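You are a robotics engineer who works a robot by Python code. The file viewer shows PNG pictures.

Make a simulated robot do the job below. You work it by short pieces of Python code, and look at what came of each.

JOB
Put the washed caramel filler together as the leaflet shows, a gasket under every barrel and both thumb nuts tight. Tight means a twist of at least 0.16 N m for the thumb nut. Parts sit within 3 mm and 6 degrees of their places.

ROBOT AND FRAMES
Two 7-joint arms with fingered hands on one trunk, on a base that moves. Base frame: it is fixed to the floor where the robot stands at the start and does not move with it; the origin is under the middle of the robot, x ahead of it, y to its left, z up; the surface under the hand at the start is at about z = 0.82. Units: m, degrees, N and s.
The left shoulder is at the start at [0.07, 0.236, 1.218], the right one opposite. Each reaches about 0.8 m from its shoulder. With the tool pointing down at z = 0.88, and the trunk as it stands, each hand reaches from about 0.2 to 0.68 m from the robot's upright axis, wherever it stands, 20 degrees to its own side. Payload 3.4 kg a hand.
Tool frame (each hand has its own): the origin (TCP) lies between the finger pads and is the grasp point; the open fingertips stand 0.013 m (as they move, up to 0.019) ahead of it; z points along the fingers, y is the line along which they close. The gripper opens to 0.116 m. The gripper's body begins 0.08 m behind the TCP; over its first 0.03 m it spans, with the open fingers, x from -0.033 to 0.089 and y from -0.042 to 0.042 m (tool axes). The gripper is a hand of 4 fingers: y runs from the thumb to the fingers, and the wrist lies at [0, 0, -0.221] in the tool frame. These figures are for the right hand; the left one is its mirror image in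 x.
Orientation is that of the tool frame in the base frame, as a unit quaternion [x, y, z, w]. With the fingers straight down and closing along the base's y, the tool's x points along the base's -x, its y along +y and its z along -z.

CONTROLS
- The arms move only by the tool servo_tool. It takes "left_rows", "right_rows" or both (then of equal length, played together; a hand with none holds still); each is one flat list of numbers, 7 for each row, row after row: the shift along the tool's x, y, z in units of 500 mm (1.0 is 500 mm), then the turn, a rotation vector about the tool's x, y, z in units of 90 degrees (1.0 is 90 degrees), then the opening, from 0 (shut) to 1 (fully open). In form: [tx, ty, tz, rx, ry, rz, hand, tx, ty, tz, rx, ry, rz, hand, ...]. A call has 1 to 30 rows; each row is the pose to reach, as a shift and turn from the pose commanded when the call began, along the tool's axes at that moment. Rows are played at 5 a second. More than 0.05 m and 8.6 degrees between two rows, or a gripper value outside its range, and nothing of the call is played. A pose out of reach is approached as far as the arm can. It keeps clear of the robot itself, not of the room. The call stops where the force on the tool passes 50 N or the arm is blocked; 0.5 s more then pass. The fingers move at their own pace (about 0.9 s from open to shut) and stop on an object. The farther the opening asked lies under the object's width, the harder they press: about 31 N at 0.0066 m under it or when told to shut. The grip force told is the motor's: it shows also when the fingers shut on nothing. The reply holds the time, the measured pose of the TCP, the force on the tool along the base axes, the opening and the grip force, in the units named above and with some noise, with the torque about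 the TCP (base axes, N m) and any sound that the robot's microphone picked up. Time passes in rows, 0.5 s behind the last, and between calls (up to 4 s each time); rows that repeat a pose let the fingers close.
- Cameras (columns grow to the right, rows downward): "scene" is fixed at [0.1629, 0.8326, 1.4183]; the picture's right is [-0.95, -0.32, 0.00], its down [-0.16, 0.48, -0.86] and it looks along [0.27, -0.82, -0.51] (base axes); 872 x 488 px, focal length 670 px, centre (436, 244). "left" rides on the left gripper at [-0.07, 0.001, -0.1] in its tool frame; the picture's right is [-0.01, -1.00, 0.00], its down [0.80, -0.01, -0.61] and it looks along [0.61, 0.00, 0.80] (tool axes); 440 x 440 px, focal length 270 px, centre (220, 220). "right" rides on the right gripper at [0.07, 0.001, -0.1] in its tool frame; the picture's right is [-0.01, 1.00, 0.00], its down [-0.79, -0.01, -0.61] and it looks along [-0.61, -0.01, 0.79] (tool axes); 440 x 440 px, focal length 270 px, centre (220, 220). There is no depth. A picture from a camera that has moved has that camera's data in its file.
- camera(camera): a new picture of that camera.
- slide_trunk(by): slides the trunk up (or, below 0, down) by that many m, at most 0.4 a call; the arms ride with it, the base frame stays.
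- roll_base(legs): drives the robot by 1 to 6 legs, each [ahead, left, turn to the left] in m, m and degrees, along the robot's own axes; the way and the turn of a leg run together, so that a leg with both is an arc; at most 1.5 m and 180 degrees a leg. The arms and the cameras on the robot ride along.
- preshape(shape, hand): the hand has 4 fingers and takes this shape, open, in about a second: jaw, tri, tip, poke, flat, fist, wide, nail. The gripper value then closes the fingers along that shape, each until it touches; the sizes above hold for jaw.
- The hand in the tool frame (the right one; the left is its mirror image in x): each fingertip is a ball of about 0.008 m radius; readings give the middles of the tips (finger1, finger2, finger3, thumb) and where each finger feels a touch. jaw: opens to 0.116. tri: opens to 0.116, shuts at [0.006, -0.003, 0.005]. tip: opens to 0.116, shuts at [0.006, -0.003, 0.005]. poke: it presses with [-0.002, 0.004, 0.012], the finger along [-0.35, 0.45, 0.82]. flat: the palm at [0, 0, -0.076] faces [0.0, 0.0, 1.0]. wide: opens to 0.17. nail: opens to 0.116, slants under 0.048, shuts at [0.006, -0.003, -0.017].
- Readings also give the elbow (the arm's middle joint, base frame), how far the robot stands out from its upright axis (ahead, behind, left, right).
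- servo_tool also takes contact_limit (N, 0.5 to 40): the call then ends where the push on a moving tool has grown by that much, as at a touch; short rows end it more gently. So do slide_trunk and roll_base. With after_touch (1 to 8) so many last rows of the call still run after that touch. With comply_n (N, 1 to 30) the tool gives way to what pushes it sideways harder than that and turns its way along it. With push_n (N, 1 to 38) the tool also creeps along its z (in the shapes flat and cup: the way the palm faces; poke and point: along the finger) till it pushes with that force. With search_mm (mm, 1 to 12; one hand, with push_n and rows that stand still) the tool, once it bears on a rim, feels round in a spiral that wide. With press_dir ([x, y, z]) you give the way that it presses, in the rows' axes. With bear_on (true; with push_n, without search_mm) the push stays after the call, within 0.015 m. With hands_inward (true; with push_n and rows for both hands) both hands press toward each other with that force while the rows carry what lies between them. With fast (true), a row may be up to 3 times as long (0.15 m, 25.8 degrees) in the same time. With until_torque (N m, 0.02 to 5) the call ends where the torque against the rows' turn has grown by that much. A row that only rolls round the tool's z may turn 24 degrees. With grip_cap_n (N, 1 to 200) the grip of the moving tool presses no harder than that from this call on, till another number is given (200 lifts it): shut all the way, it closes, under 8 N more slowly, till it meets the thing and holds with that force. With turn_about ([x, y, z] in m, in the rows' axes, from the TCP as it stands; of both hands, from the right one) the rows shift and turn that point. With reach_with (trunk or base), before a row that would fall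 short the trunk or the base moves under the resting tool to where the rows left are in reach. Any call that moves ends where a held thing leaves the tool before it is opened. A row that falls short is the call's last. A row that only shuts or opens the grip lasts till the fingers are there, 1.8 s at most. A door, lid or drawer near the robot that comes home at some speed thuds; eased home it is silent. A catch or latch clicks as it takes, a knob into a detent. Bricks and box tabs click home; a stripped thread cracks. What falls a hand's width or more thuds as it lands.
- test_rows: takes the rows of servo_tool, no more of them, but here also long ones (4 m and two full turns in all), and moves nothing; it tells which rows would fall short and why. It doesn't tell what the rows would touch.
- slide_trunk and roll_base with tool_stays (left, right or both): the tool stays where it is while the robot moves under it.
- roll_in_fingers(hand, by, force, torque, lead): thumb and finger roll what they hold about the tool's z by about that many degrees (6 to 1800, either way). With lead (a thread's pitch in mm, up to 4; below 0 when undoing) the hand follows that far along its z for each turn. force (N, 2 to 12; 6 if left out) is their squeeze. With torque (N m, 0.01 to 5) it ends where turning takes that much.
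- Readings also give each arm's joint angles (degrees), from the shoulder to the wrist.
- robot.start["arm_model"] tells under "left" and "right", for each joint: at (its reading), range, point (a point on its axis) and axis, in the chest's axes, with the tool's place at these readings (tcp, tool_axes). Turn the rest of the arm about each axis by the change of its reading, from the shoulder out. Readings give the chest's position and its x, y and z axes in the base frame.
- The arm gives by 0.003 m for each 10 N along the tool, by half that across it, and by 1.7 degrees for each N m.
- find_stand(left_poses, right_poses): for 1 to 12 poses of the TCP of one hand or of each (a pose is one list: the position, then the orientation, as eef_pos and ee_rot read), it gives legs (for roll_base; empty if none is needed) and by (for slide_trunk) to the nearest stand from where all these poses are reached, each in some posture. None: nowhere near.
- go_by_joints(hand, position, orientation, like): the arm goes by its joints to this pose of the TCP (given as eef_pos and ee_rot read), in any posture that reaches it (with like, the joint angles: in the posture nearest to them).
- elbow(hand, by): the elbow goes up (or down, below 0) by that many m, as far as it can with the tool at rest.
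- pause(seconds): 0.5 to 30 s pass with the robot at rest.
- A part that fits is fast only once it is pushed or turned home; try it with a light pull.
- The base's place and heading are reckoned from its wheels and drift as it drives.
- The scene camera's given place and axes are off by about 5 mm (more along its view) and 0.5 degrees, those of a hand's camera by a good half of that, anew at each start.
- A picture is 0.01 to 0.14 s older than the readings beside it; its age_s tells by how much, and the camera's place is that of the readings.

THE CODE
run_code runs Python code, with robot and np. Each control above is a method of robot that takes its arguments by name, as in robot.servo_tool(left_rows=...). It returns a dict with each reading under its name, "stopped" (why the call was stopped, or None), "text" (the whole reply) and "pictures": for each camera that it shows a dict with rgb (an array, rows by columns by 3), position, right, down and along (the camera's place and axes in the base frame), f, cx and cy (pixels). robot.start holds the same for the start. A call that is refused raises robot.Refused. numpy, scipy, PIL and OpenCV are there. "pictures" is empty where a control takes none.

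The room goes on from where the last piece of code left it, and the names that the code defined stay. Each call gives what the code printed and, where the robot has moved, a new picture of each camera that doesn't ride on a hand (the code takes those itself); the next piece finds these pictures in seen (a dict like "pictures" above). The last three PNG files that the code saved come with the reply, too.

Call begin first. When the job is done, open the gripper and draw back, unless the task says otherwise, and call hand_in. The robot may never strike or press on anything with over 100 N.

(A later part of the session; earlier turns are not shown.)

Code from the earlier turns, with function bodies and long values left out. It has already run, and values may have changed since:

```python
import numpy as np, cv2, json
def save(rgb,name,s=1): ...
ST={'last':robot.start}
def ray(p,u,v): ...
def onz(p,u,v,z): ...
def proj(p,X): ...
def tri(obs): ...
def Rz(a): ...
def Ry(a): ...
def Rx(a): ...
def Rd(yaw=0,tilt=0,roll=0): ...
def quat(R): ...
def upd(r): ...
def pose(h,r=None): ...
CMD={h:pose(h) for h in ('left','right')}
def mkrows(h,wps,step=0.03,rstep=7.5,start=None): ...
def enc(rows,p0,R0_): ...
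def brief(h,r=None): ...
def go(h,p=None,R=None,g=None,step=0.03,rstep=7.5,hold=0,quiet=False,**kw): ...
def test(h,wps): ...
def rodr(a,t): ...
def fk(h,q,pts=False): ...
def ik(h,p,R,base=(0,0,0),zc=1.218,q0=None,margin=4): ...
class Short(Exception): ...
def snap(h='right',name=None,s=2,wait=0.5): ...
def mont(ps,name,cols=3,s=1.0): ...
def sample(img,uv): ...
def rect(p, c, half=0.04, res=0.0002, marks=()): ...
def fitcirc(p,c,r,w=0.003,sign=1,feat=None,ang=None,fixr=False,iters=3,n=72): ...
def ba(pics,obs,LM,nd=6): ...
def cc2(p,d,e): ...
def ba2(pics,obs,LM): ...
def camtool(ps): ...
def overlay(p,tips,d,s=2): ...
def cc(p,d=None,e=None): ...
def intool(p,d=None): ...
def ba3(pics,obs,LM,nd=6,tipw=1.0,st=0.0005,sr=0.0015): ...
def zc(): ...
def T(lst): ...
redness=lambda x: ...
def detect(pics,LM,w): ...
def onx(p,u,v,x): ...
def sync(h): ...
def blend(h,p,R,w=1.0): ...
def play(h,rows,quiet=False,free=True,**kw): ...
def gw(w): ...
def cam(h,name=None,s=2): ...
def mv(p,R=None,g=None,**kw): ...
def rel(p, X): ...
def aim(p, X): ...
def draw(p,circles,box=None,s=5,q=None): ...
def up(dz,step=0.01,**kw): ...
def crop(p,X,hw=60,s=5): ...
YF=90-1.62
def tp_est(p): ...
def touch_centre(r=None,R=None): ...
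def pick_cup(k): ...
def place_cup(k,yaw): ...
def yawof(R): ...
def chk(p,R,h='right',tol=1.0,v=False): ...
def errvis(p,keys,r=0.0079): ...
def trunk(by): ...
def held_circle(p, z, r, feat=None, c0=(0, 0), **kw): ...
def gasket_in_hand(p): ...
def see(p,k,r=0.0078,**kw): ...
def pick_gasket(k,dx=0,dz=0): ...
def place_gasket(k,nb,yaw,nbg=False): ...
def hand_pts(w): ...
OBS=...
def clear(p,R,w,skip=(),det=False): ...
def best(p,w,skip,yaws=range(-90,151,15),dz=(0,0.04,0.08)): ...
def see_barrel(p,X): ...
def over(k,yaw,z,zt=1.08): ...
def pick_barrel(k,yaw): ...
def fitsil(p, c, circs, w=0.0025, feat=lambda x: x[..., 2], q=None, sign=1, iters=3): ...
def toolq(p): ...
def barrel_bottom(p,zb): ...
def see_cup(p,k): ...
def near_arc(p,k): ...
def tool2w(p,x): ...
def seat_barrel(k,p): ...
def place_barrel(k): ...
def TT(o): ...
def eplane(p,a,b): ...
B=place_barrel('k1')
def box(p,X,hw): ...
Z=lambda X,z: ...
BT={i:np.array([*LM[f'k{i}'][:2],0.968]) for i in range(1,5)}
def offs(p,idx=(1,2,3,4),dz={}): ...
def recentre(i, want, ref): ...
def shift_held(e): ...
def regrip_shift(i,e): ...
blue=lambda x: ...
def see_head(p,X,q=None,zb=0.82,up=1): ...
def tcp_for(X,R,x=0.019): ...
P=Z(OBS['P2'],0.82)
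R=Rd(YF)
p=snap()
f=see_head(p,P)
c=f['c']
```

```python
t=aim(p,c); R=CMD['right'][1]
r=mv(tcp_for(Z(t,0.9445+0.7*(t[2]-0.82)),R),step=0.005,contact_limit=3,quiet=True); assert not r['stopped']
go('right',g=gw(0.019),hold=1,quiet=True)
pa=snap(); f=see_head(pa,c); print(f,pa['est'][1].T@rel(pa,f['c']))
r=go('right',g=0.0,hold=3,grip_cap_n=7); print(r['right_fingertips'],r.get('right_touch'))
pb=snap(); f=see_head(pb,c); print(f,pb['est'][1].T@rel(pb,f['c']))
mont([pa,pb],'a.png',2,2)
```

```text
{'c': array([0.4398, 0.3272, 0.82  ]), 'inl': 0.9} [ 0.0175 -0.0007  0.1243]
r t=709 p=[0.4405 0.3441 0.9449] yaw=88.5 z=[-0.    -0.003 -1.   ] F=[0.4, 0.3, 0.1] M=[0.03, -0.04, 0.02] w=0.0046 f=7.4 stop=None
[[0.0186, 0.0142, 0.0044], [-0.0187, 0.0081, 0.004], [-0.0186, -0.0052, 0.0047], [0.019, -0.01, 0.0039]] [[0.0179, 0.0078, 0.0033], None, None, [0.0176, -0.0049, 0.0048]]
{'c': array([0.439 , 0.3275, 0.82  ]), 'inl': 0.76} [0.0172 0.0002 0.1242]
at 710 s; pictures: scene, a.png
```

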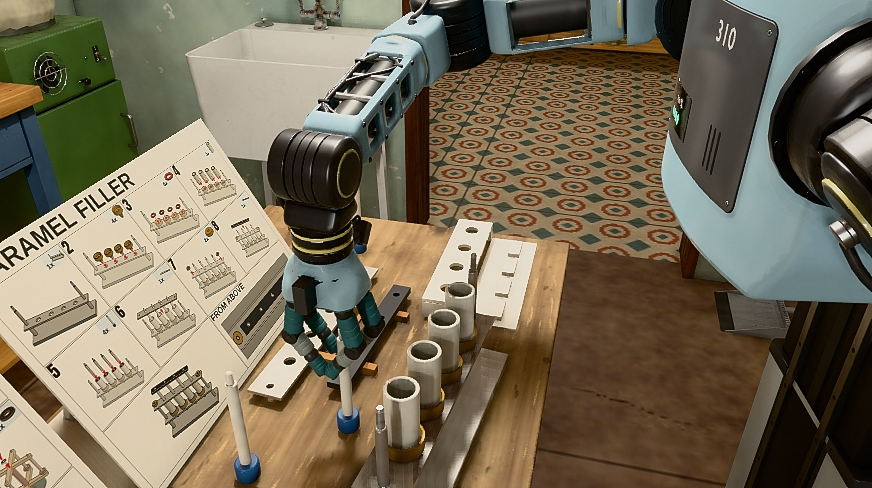

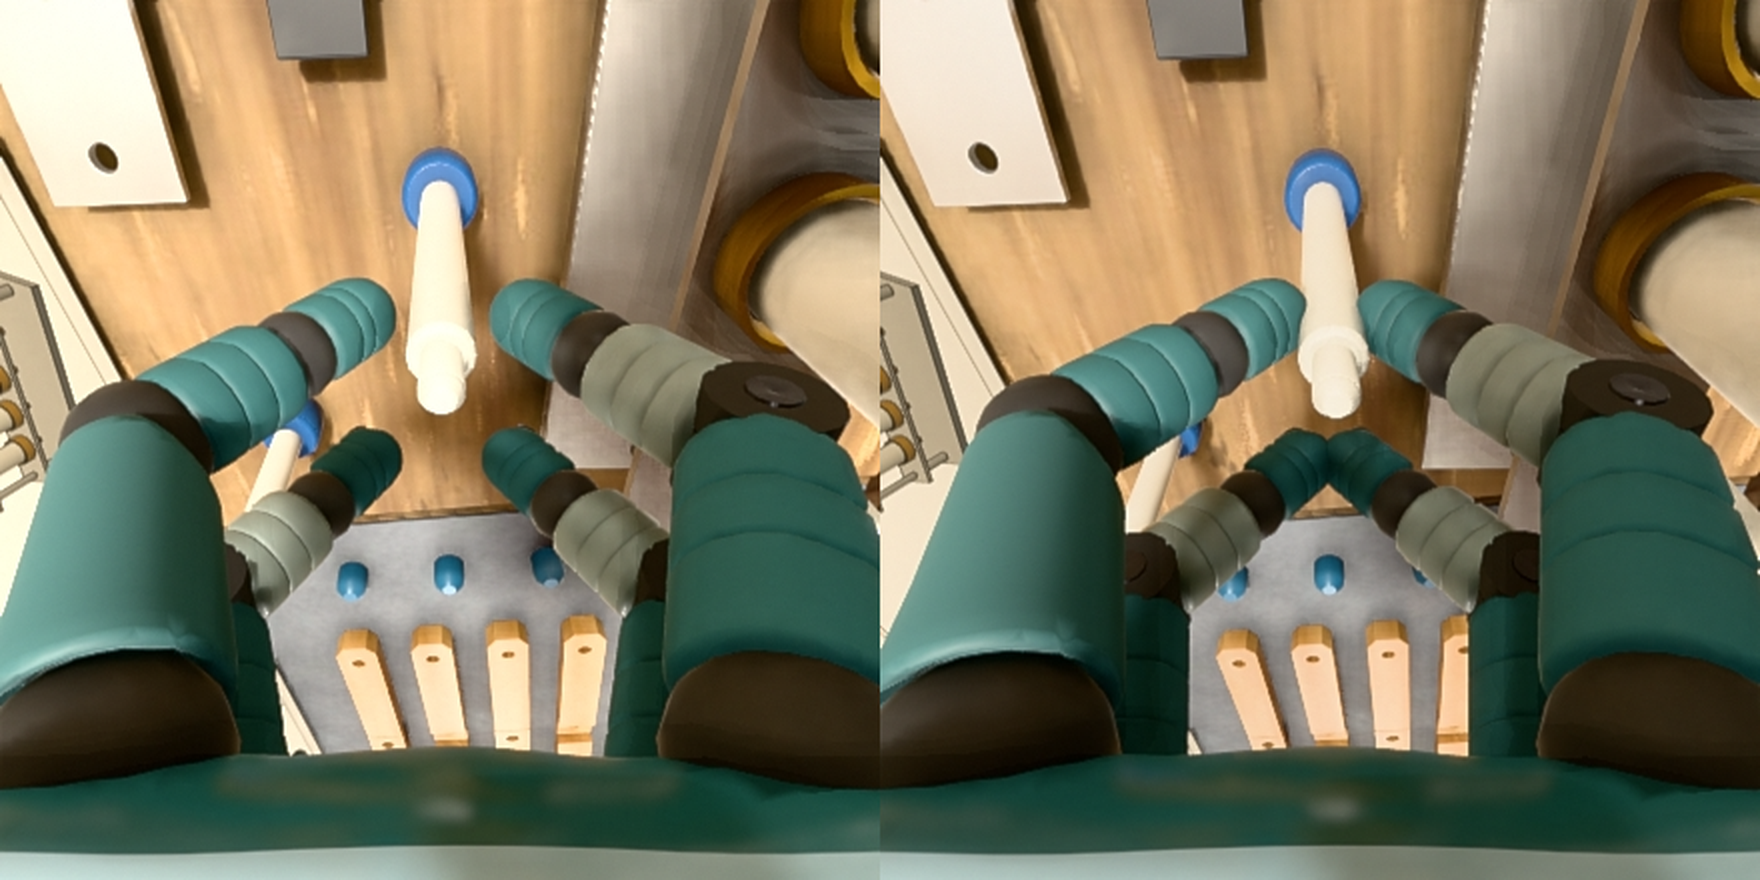

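```python
go('right',g=gw(0.019),hold=2,quiet=True)
p=snap(); f=see_head(p,c); x=p['est'][1].T@rel(p,f['c']); print(x)
go('right',CMD['right'][0]+CMD['right'][1]@np.array([x[0]-0.0188,x[1]-0.0005,0]),quiet=True,free=False)
pa=snap(); f=see_head(pa,c); print(f,pa['est'][1].T@rel(pa,f['c']))
r=go('right',g=0.0,hold=3,grip_cap_n=7); print(r['right_fingertips'],r.get('right_touch'))
def head_in_hand(p,zb=0.1243,c=(0.0188,0)): return see_head(p,c,q=intool(p),zb=zb,up=-1)
pb=snap(); print(head_in_hand(pb))
r=up(0.015,0.004); pc=snap(); print(head_in_hand(pc),r.get('right_touch'))
mont([pb,pc],'a.png',2,2)
```

```text
[ 0.0172 -0.0016  0.1243]
{'c': array([0.4399, 0.3277, 0.82  ]), 'inl': 0.94} [0.0187 0.0009 0.1243]
r t=714 p=[0.4405 0.3459 0.9437] yaw=88.5 z=[-0.    -0.003 -1.   ] F=[-0.1, -0.1, 0.3] M=[0.01, 0.0, -0.01] w=0.0052 f=7.0 stop=None
[[0.0197, 0.0124, 0.004], [-0.0186, 0.0061, 0.0044], [-0.0196, -0.0061, 0.0042], [0.0189, -0.0101, 0.0039]] [[0.0197, 0.0084, 0.0041], None, None, [0.0186, -0.0051, 0.0041]]
{'c': array([0.0189, 0.0011, 0.1243]), 'inl': 0.9}
r t=716 p=[0.4419 0.3479 0.9585] yaw=88.5 z=[-0.    -0.003 -1.   ] F=[0.5, -0.3, -0.9] M=[0.02, -0.01, 0.03] w=0.0051 f=7.1 stop=None
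{'c': array([0.0188, 0.0011, 0.1243]), 'inl': 0.92} [[0.0209, 0.0086, 0.0038], None, None, [0.0186, -0.0045, 0.0039]]
at 717 s; pictures: scene, a.png
```

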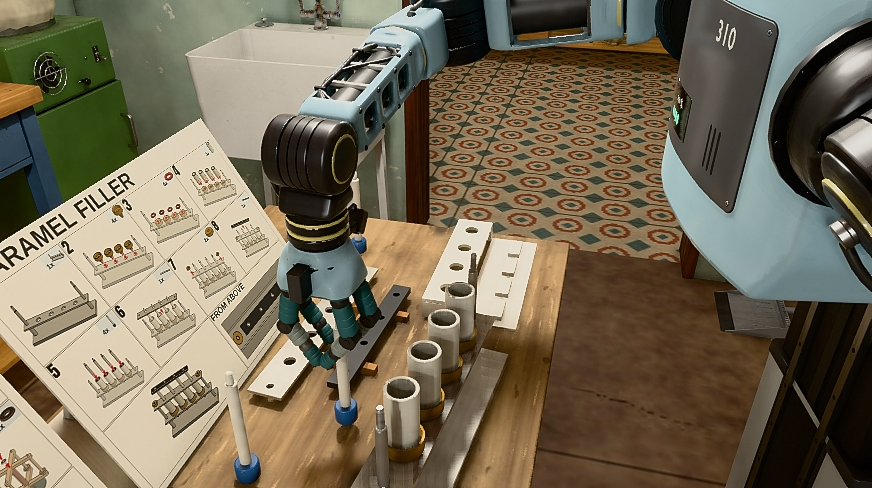

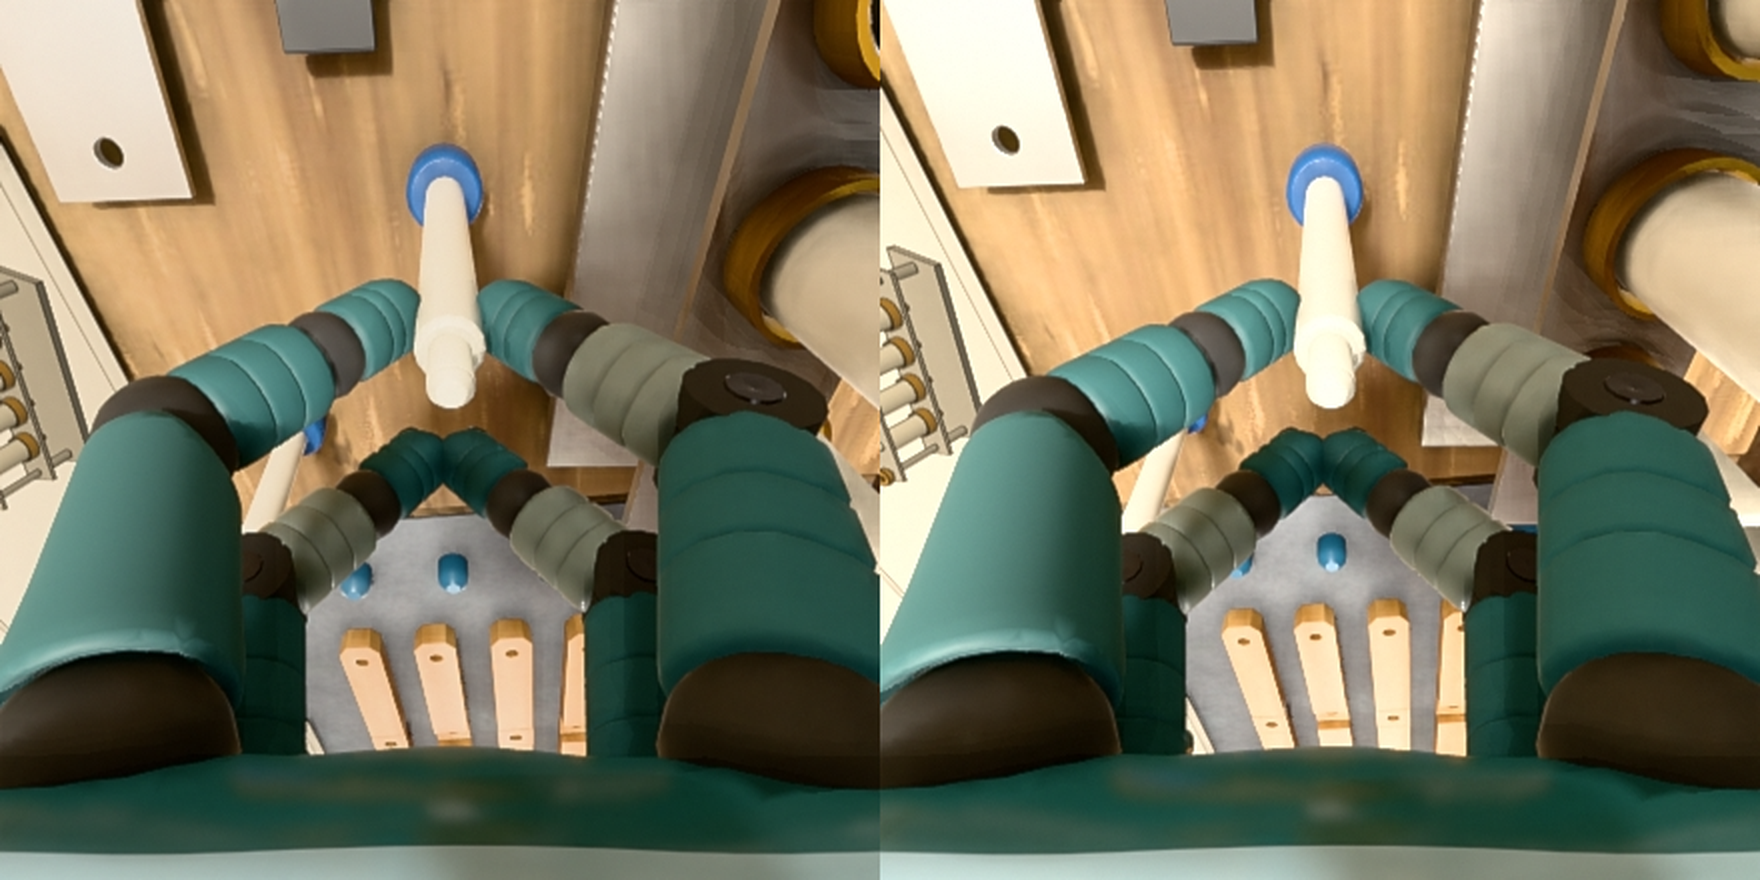

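```python
ZP=0.1243
def hover_piston(i):
    c=CMD['right'][0]; mv([c[0],c[1],1.125],step=0.015,quiet=True)
    R=Rd(YF); T0=tcp_for(Z(BT[i],1.125),R)
    mv(T0+[0.06,0,0],R,step=0.015,rstep=5,quiet=True)
    mv(T0+[0.04,0,-0.02],step=0.008,quiet=True)
    pa=snap(); f=see_barrel(pa,BT[i]); t=aim(pa,f['c']); h=head_in_hand(pa,ZP); print('bore',t-BT[i],f['inl'],'head',h); assert f['inl']>0.6 and h['inl']>0.5
    zt=0.968+0.005+ZP+0.7*(t[2]-0.968)
    T1=Z(t,zt)-CMD['right'][1]@np.r_[h['c'][:2],0]-CMD['right'][1][:,2]*ZP*[1,1,0]
    mv(Z(T1,CMD['right'][0][2]),step=0.008,quiet=True); mv(T1,step=0.003,quiet=True)
    pb=snap(); return pa,pb
def rim_fit(p,i):
    q=cc(p); a=np.degrees(np.arctan2(*(BT[i]-q['position'])[[1,0]]))
    return fitsil(p,BT[i],[(0,0.018,a+40,a+320)],sign=-1,feat=lambda x:x[...,2],w=0.003)
pa,pb=hover_piston(1)
h=head_in_hand(pb,ZP); hw=tool2w(pb,h['c']); f=rim_fit(pb,1); print(h,hw,f)
save(pa['rgb'],'b.png',2)
save(draw(pb,[(f['c'],0.018),(f['c'],0.014),(hw+[0,0,0.002],0.0132)],box=(180,45,265,135),s=12),'a.png')
```

```text
bore [0.001  0.0002 0.0005] 0.9861111111111112 head {'c': array([0.0184, 0.0012, 0.1243]), 'inl': 0.76}
{'c': array([0.0182, 0.0012, 0.1243]), 'inl': 0.9} [0.3368 0.2144 0.9732] {'c': array([0.3369, 0.2144, 0.968 ]), 'inl': 0.62}
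at 727 s; pictures: scene, b.png, a.png
```

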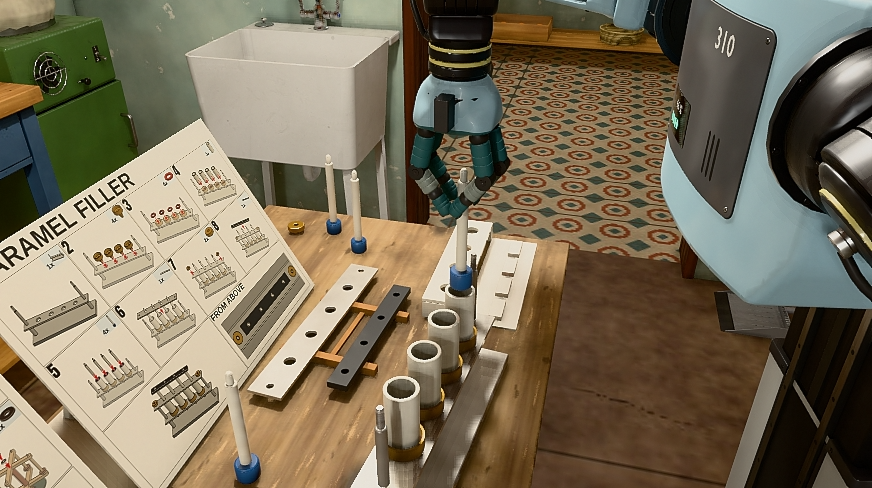

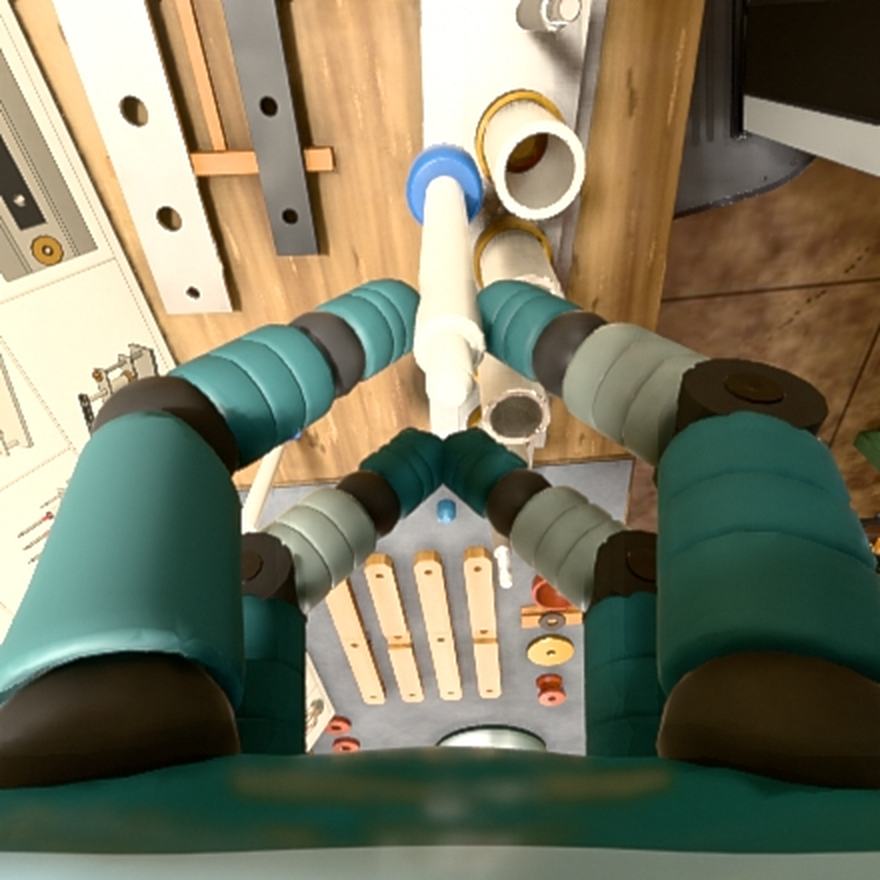

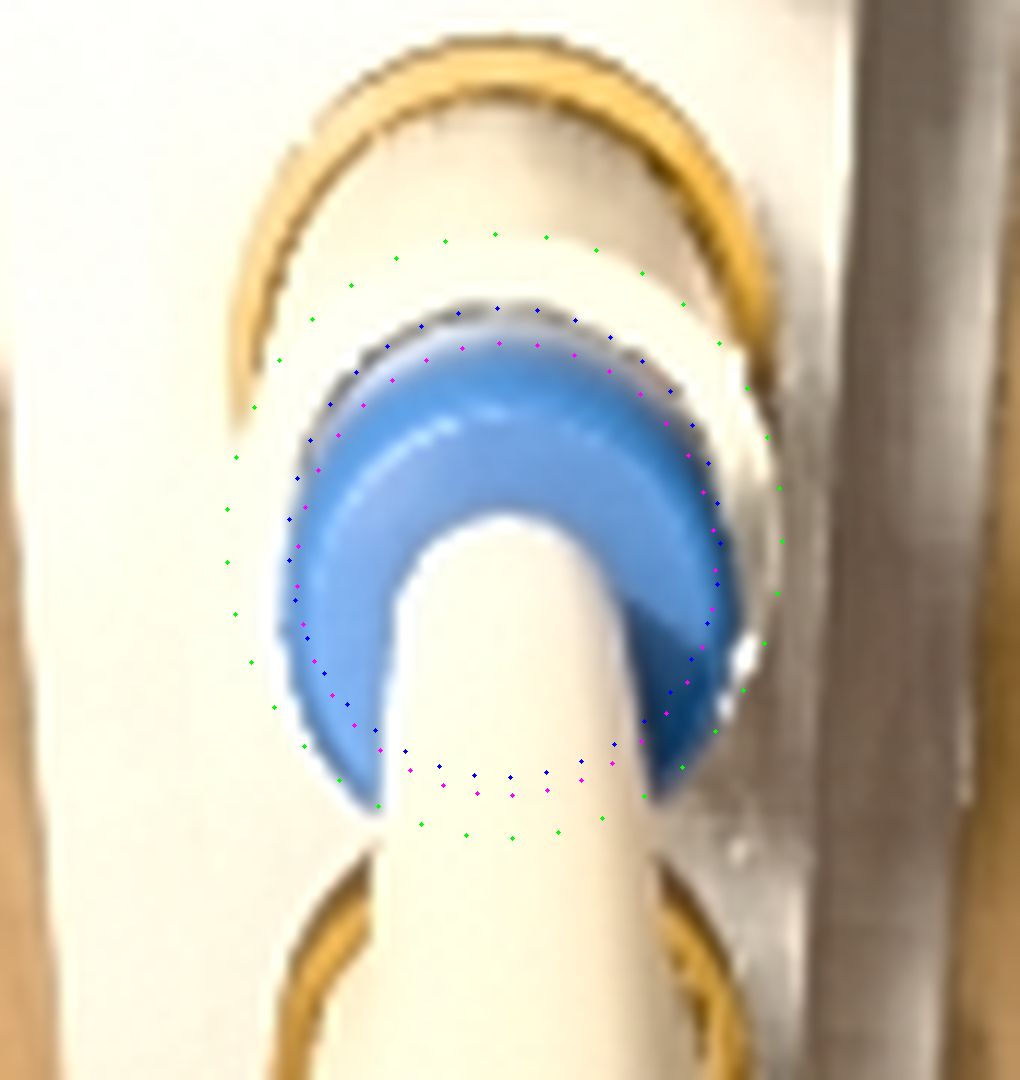

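```python
c=CMD['right'][0].copy(); dz=c[2]-pb['est'][0][2]
r=go('right',c+[0,0,-0.018],step=0.0012,contact_limit=2,free=False)
p=snap(); print(head_in_hand(p,ZP),r.get('right_touch')); save(p['rgb'],'a.png',2)
```

```text
r t=730 p=[0.3393 0.233  1.0801] yaw=88.4 z=[ 0.001  0.001 -1.   ] F=[-1.3, 0.2, -0.5] M=[0.03, 0.01, -0.01] w=0.0051 f=6.7 stop=None
{'c': array([0.018 , 0.0012, 0.1243]), 'inl': 0.89} [[0.02, 0.0084, 0.0039], None, None, [0.0203, -0.0049, 0.0026]]
at 730 s; pictures: scene, a.png
```

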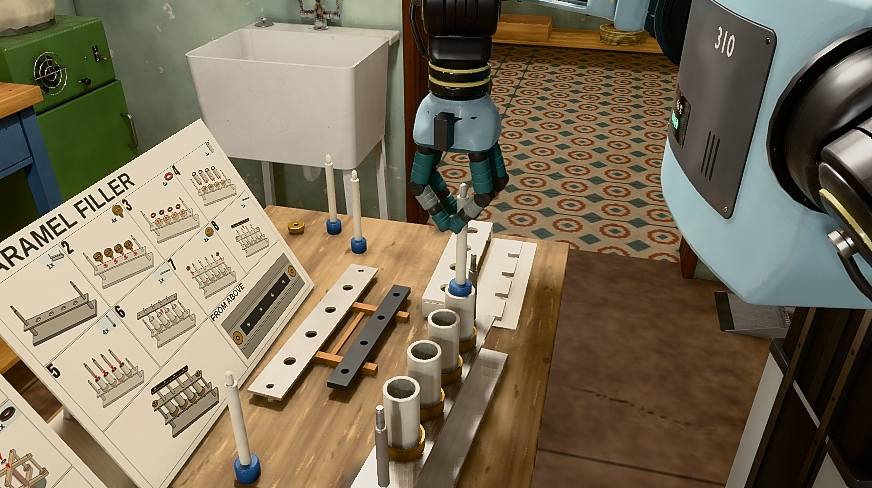

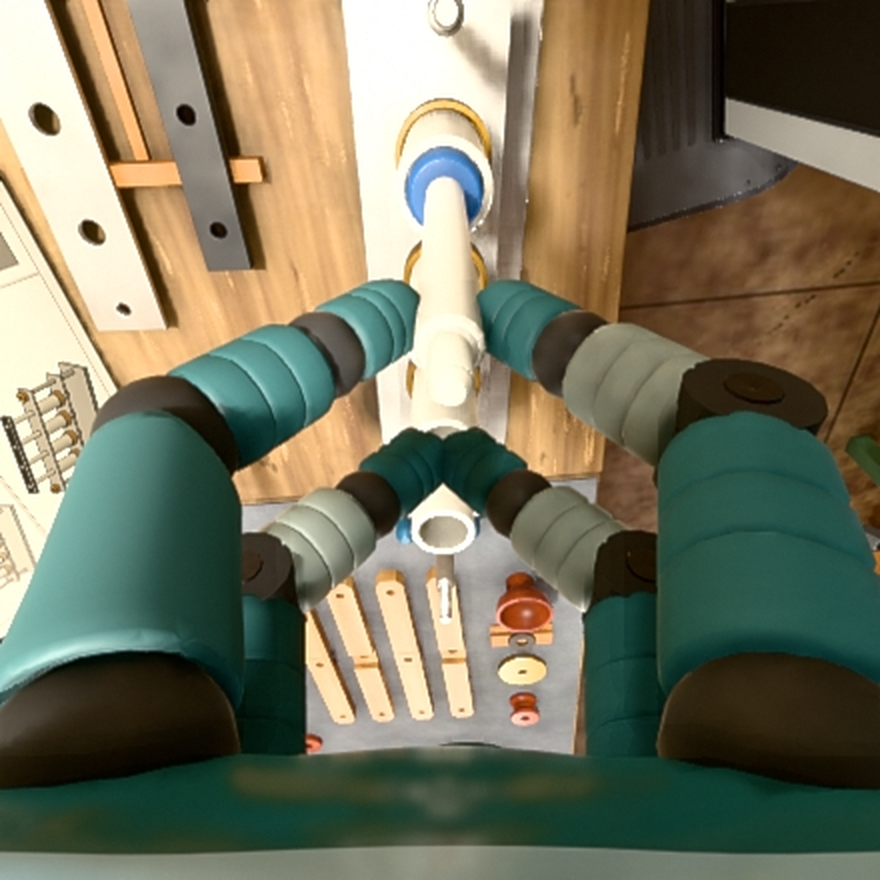

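```python
def finish_piston(dz):
    c=CMD['right'][0].copy()
    r=go('right',Z(c,0.898+ZP+0.004+dz),step=0.003,contact_limit=2.5,free=False)
    if not r['stopped']: r=go('right',Z(c,0.898+ZP-0.002+dz),step=0.001,contact_limit=2,free=False)
    print('bottom',CMD['right'][0][2]-dz-ZP); pa=snap(); print(ST['last'].get('right_touch'))
    assert CMD['right'][0][2]-dz-ZP<0.901
    go('right',g=gw(0.024),hold=2,quiet=True); pb=snap()
    up(0.05,0.008,quiet=True); pc=snap()
    return [pa,pb,pc]
A=finish_piston(dz); mont(A,'a.png',3,1.5)
```

```text
r t=734 p=[0.3388 0.2315 1.0251] yaw=88.4 z=[ 0.001  0.001 -1.   ] F=[0.3, -0.2, -0.6] M=[-0.03, 0.0, 0.02] w=0.005 f=6.7 stop=None
r t=736 p=[0.3382 0.2334 1.0212] yaw=88.4 z=[ 0.003 -0.    -1.   ] F=[0.0, 0.2, 1.8] M=[-0.05, 0.01, -0.01] w=0.005 f=6.8 stop=stopped in row 6 (right hand): the force on the tool changed by as much as was asked; the commanded pose now lies on the row's line, as far along as the tool got
bottom 0.89675
[[0.0203, 0.0084, 0.0051], None, None, [0.0199, -0.0051, 0.004]]
at 741 s; pictures: scene, a.png
```

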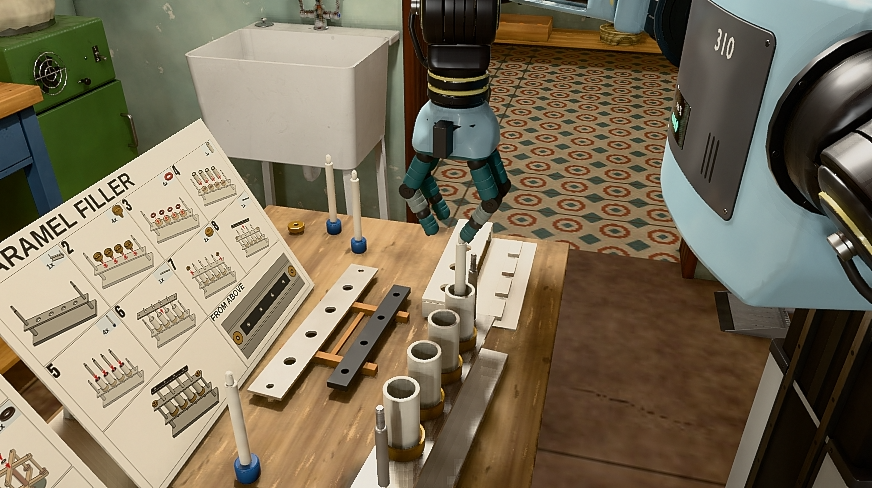

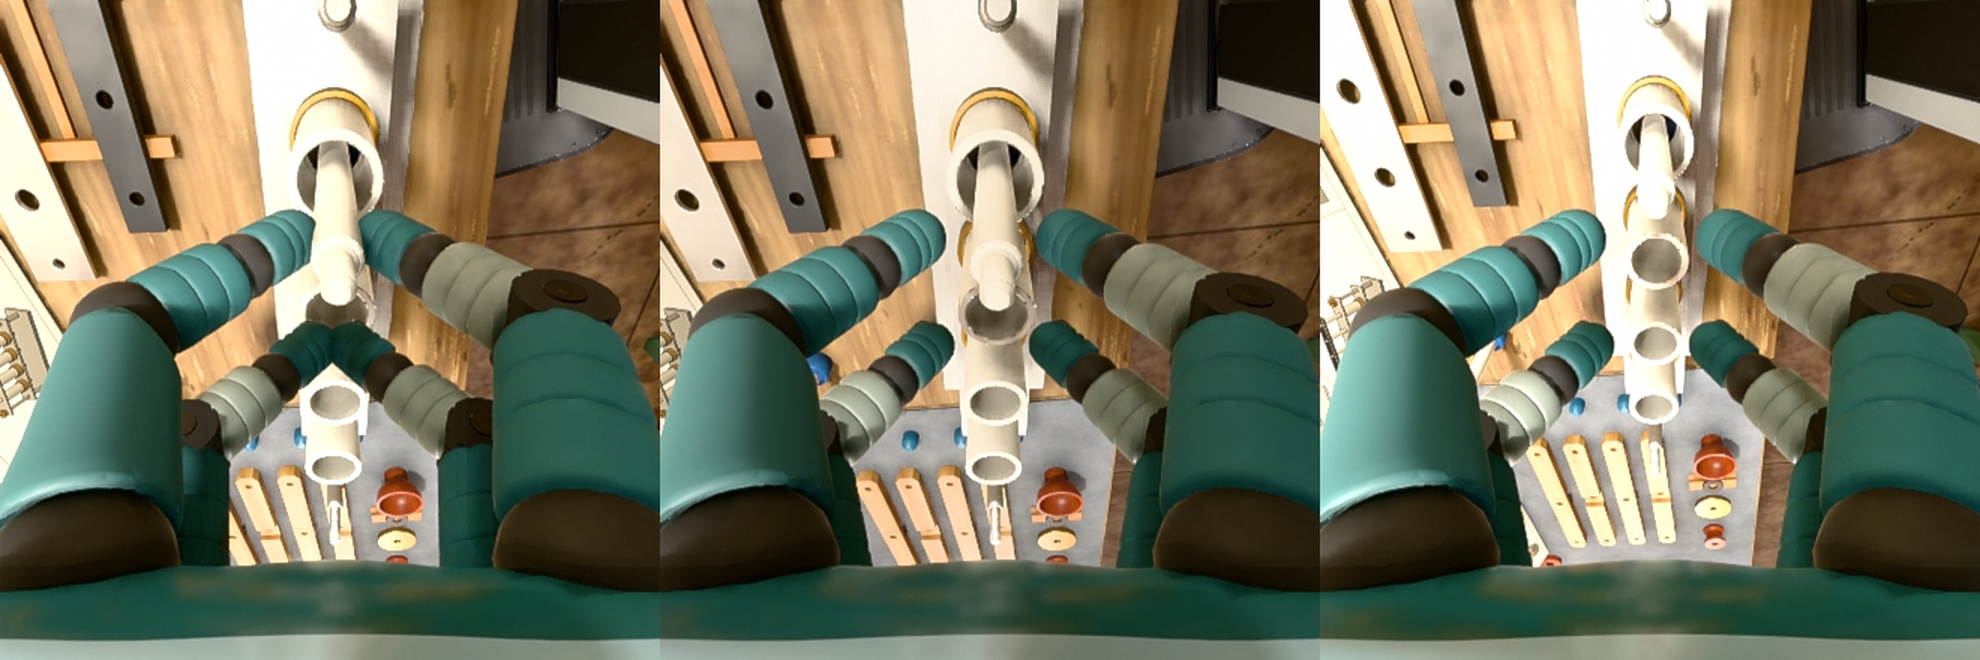

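```python
del OBS['P2']; OBS['R1']=(*BT[1][:2],0.0065,1.047)
def pick_piston(k,yaw):
    P=Z(OBS[k],0.82); R=Rd(yaw); c=CMD['right'][0]
    for z in(0.9445,1.125): chk(tcp_for(Z(P,z),R),R,v=True)
    print('clear',min(clear(tcp_for(Z(P,z),R),R,0.028,(k,)) for z in(0.9445,0.98)))
    mv(Z(c,1.09),g=gw(0.028),quiet=True)
    mv(tcp_for(Z(P,1.09),R),R,quiet=True)
    mv(tcp_for(Z(P,1.0),R),step=0.015,quiet=True)
    p=snap(); f=see_head(p,P); t=aim(p,f['c']); print('head',t-P,f['inl']); assert f['inl']>0.6
    R=CMD['right'][1]
    r=mv(tcp_for(Z(t,0.9445+0.7*(t[2]-0.82)),R),step=0.005,contact_limit=3,quiet=True); assert not r['stopped']
    for it in range(3):
        p=snap(); x=head_in_hand(p,ZP)['c']; print('in hand',x)
        e=np.array([x[0]-0.0190,x[1]-0.0008,0])
        if np.linalg.norm(e)<0.0005: break
        assert np.linalg.norm(e)<0.004
        go('right',CMD['right'][0]+CMD['right'][1]@e,quiet=True,free=False)
    go('right',g=gw(0.019),hold=1,quiet=True,free=False)
    r=go('right',g=0.0,hold=3,grip_cap_n=7,free=False); print(r.get('right_touch'))
    pa=snap(); r=up(0.015,0.004,quiet=True); pb=snap(); h=head_in_hand(pb,ZP); print(h,r.get('right_touch'))
    assert touch_centre()[0]==2 and abs(h['c'][0]-0.019)<0.003
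    return [pa,pb]
def put_piston(i):
    pa,pb=hover_piston(i)
    h=head_in_hand(pb,ZP); hw=tool2w(pb,h['c']); f=rim_fit(pb,i); e=(f['c']-hw)*[1,1,0]; print('err',e,h['inl'],f['inl'])
    im=draw(pb,[(f['c'],0.018),(f['c'],0.014),(hw+[0,0,0.002],0.0132)],box=(180,45,268,133),s=5)
    dz=CMD['right'][0][2]-pb['est'][0][2]
    if np.linalg.norm(e)>0.002 or f['inl']<0.4: save(im,'a.png',2); raise Short('look')
    c=CMD['right'][0]+e; go('right',c,quiet=True,free=False)
    r=go('right',c+[0,0,-0.018],step=0.0012,contact_limit=2,free=False)
    p=snap(); h2=head_in_hand(p,ZP); print(h2)
    if r['stopped'] or np.linalg.norm(h2['c']-h['c'])>0.002: save(p['rgb'],'a.png',2); raise Short('entry')
    A=finish_piston(dz); OBS[f'R{i}']=(*BT[i][:2],0.0065,1.047)
    return [im,p]+A[1:]
A=pick_piston('P1',70); del OBS['P1']
B=put_piston(2); mont(A+B,'a.png',3,1.3)
```

```text
ik [0.521 0.447 0.944] [  78.  -20.  -90.   21.   82.  -79. -102.] 14.49
Traceback (most recent call last):
  File "code85", line 36, in <module>
    A=pick_piston('P1',70); del OBS['P1']
  File "code85", line 5, in pick_piston
    for z in(0.9445,1.125): chk(tcp_for(Z(P,z),R),R,v=True)
                            ~~~^^^^^^^^^^^^^^^^^^^^^^^^^^^^
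  File "code48", line 7, in chk
    if e>tol: raise Short('ik')
              ^^^^^^^^^^^^^^^^^
Short: ik
at 741 s; pictures: none, as the robot has not moved
```

```python
P=Z(OBS['P1'],0.82)
for yaw in(-60,-85,-110):
    R=Rd(yaw)
    for z in(0.9445,1.125):
        q0=np.array(ST['last']['right_joint angles']); q0[6]+=88-yaw
        q,e=ik('right',tcp_for(Z(P,z),R),R,ST['last']['robot x, y, heading'],zc(),q0=q0,margin=2.5); print(yaw,z,np.round(q),round(e,1),clear(tcp_for(Z(P,z),R),R,0.028,('P1',)))
R=Rd(-85)
test('right',[(Z(CMD['right'][0],1.09),None,None),([0.44,0.33,1.09],Rd(0),None),(tcp_for(Z(P,1.09),R),R,None),(tcp_for(Z(P,0.9445),R),R,None),(tcp_for(Z(P,1.125),R),R,None)])
```

```text
-60 0.9445 [ 79. -14. -96.  29.  88. -80.  29.] 0.0 (69, 'leaf')
-60 1.125 [ 98. -11. -88.  35.  94. -97.  32.] 0.0 (155, 'leaf')
-85 0.9445 [ 79. -11. -96.  37.  87. -80.  58.] 0.0 (79, 'leaf')
-85 1.125 [ 98.  -8. -88.  41.  95. -96.  60.] 0.0 (165, 'leaf')
-110 0.9445 [ 80.  -9. -96.  41.  87. -79.  86.] 0.0 (83, 'leaf')
-110 1.125 [ 98.  -7. -88.  45.  95. -96.  88.] 0.0 (169, 'leaf')
every row is in reach
right fingertips at the last pose, as now bent (base frame): [[0.534, 0.43, 1.121], [0.538, 0.392, 1.121], [0.498, 0.389, 1.122], [0.495, 0.427, 1.121]]
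at 741 s; pictures: scene
```

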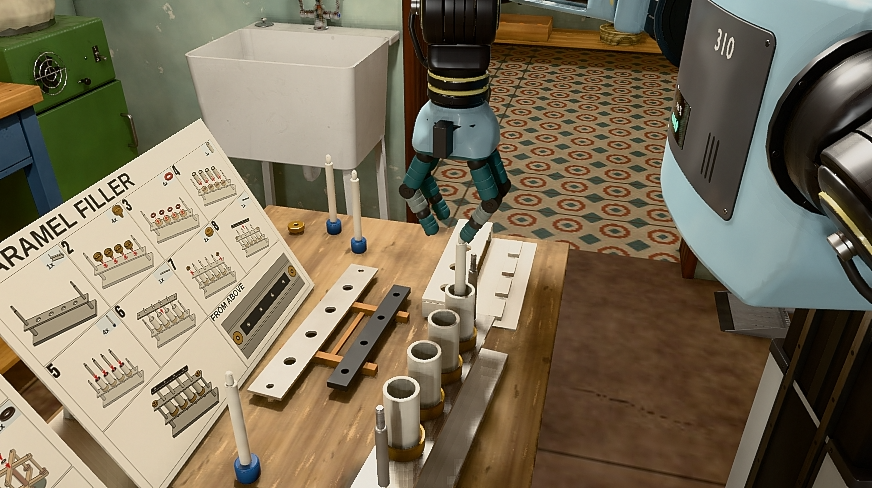

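```python
A=pick_piston('P1',-85); del OBS['P1']
mv(Z(CMD['right'][0],1.125),step=0.015,quiet=True)
mv([0.45,0.35,1.125],Rd(0),step=0.015,rstep=6,quiet=True)
B=put_piston(2); mont(A+B,'a.png',3,1.3)
```

```text
ik [0.516 0.41  0.944] [ 79. -11. -96.  37.  87. -80.  58.] 0.0
ik [0.516 0.41  1.125] [ 98.  -8. -88.  41.  95. -96.  60.] 0.0
clear (79, 'leaf')
head [-0.0018 -0.0007 -0.0007] 0.71
in hand [ 0.0188 -0.0006  0.1243]
in hand [0.0191 0.0008 0.1243]
r t=758 p=[0.5122 0.4079 0.9451] yaw=-85.2 z=[-0.     0.003 -1.   ] F=[0.7, 0.6, -0.1] M=[0.01, 0.05, 0.06] w=0.0041 f=6.9 stop=None
[[0.019, 0.0083, 0.005], None, None, [0.0184, -0.0048, 0.0046]]
{'c': array([0.0189, 0.0002, 0.1243]), 'inl': 0.7} [[0.0191, 0.0086, 0.0052], None, None, [0.0173, -0.0053, 0.0048]]
bore [0.     0.     0.0005] 0.9722222222222222 head {'c': array([ 0.0174, -0.0001,  0.1243]), 'inl': 0.68}
err [ 0.0007 -0.0006 -0.    ] 0.75 0.69
r t=781 p=[0.339  0.2917 1.0791] yaw=88.1 z=[ 0.004  0.001 -1.   ] F=[-1.0, -0.2, 0.1] M=[0.05, 0.04, -0.05] w=0.0041 f=6.9 stop=None
{'c': array([0.0166, 0.0001, 0.1243]), 'inl': 0.86}
r t=785 p=[0.3388 0.2912 1.0255] yaw=88.1 z=[ 0.003 -0.    -1.   ] F=[0.7, 0.4, -0.5] M=[0.0, 0.01, 0.01] w=0.0041 f=6.9 stop=None
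r t=787 p=[0.3393 0.2898 1.0222] yaw=88.1 z=[ 0.003 -0.    -1.   ] F=[0.2, 0.1, 0.0] M=[0.0, 0.01, -0.01] w=0.0042 f=6.5 stop=stopped in row 6 (right hand): the force on the tool changed by as much as was asked; the commanded pose now lies on the row's line, as far along as the tool got
bottom 0.8977
[[0.0192, 0.0085, 0.0047], None, None, [0.0179, -0.005, 0.0054]]
at 792 s; pictures: scene, a.png
```

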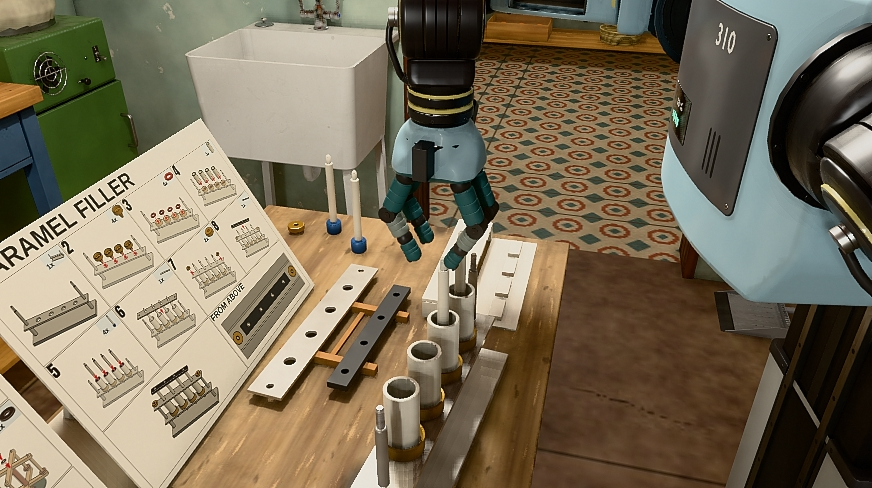

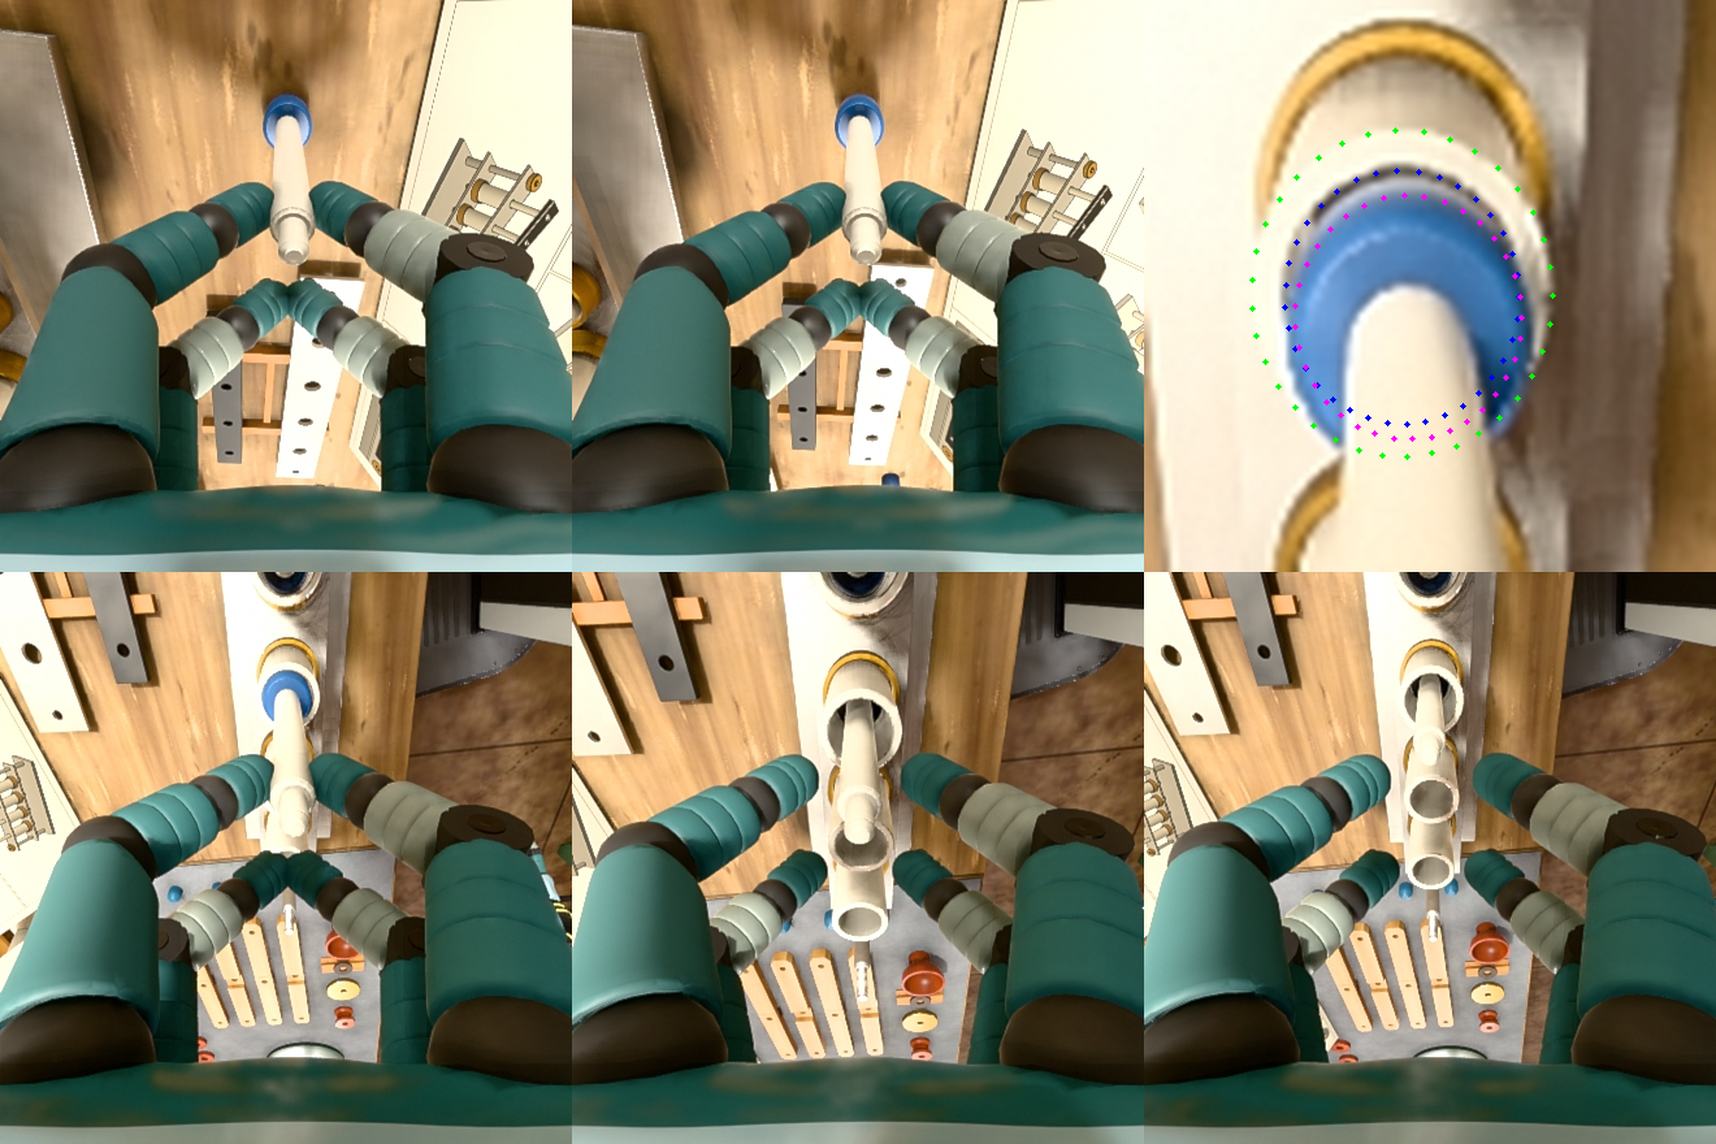

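```python
P=Z(OBS['P3'],0.82)
print([(y,clear(tcp_for(Z(P,0.9445),Rd(y)),Rd(y),0.028,('P3',))) for y in range(-30,101,15)])
A=pick_piston('P3',80); del OBS['P3']
B=put_piston(3); mont(A+B,'a.png',3,1.3)
```

```text
[(-30, (32, 'P4')), (-15, (25, 'P4')), (0, (12, 'P4')), (15, (3, 'P4')), (30, (7, 'P4')), (45, (18, 'P4')), (60, (16, 'P4')), (75, (21, 'P4')), (90, (30, 'P4'))]
ik [ 0.598 -0.032  0.944] [  77.   62.  -92.   78.   87.  -76. -138.] 0.0
ik [ 0.598 -0.032  1.125] [  99.   63.  -90.   81.   93.  -98. -137.] 0.0
clear (24, 'P4')
head [ 0.0006  0.     -0.    ] 0.9
in hand [0.0195 0.0008 0.1243]
in hand [ 0.0187 -0.      0.1243]
in hand [0.0195 0.0021 0.1243]
r t=807 p=[ 0.6003 -0.031   0.9446] yaw=80.3 z=[-0.001  0.004 -1.   ] F=[-0.5, -0.8, -0.2] M=[-0.04, -0.04, 0.02] w=0.0066 f=6.9 stop=None
[[0.0203, 0.0061, 0.0046], None, None, [0.0186, -0.0057, 0.004]]
{'c': array([ 0.0192, -0.0032,  0.1243]), 'inl': 0.84} [[0.0204, 0.0059, 0.0053], None, None, [0.02, -0.0063, 0.0042]]
bore [-0.0004 -0.0016 -0.0001] 0.9583333333333334 head {'c': array([ 0.0197, -0.0005,  0.1243]), 'inl': 0.94}
err [ 0.0011 -0.0005 -0.    ] 0.81 0.79
r t=829 p=[0.3407 0.3523 1.0788] yaw=88.4 z=[-0.004 -0.004 -1.   ] F=[-0.2, -0.6, -0.6] M=[0.03, -0.03, 0.03] w=0.0052 f=7.4 stop=None
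{'c': array([ 0.0184, -0.0014,  0.1243]), 'inl': 0.84}
r t=834 p=[0.3406 0.3522 1.0276] yaw=88.4 z=[-0.004 -0.004 -1.   ] F=[-0.3, 0.0, 0.1] M=[-0.02, -0.03, 0.0] w=0.0052 f=7.1 stop=None
r t=836 p=[0.3415 0.353  1.023 ] yaw=88.4 z=[-0.004 -0.004 -1.   ] F=[1.0, -0.2, -0.1] M=[-0.01, -0.02, 0.0] w=0.0053 f=7.0 stop=stopped in row 6 (right hand): the force on the tool changed by as much as was asked; the commanded pose now lies on the row's line, as far along as the tool got
bottom 0.8983500000000001
[[0.0201, 0.0062, 0.005], None, None, [0.0193, -0.006, 0.005]]
at 840 s; pictures: scene, a.png
```

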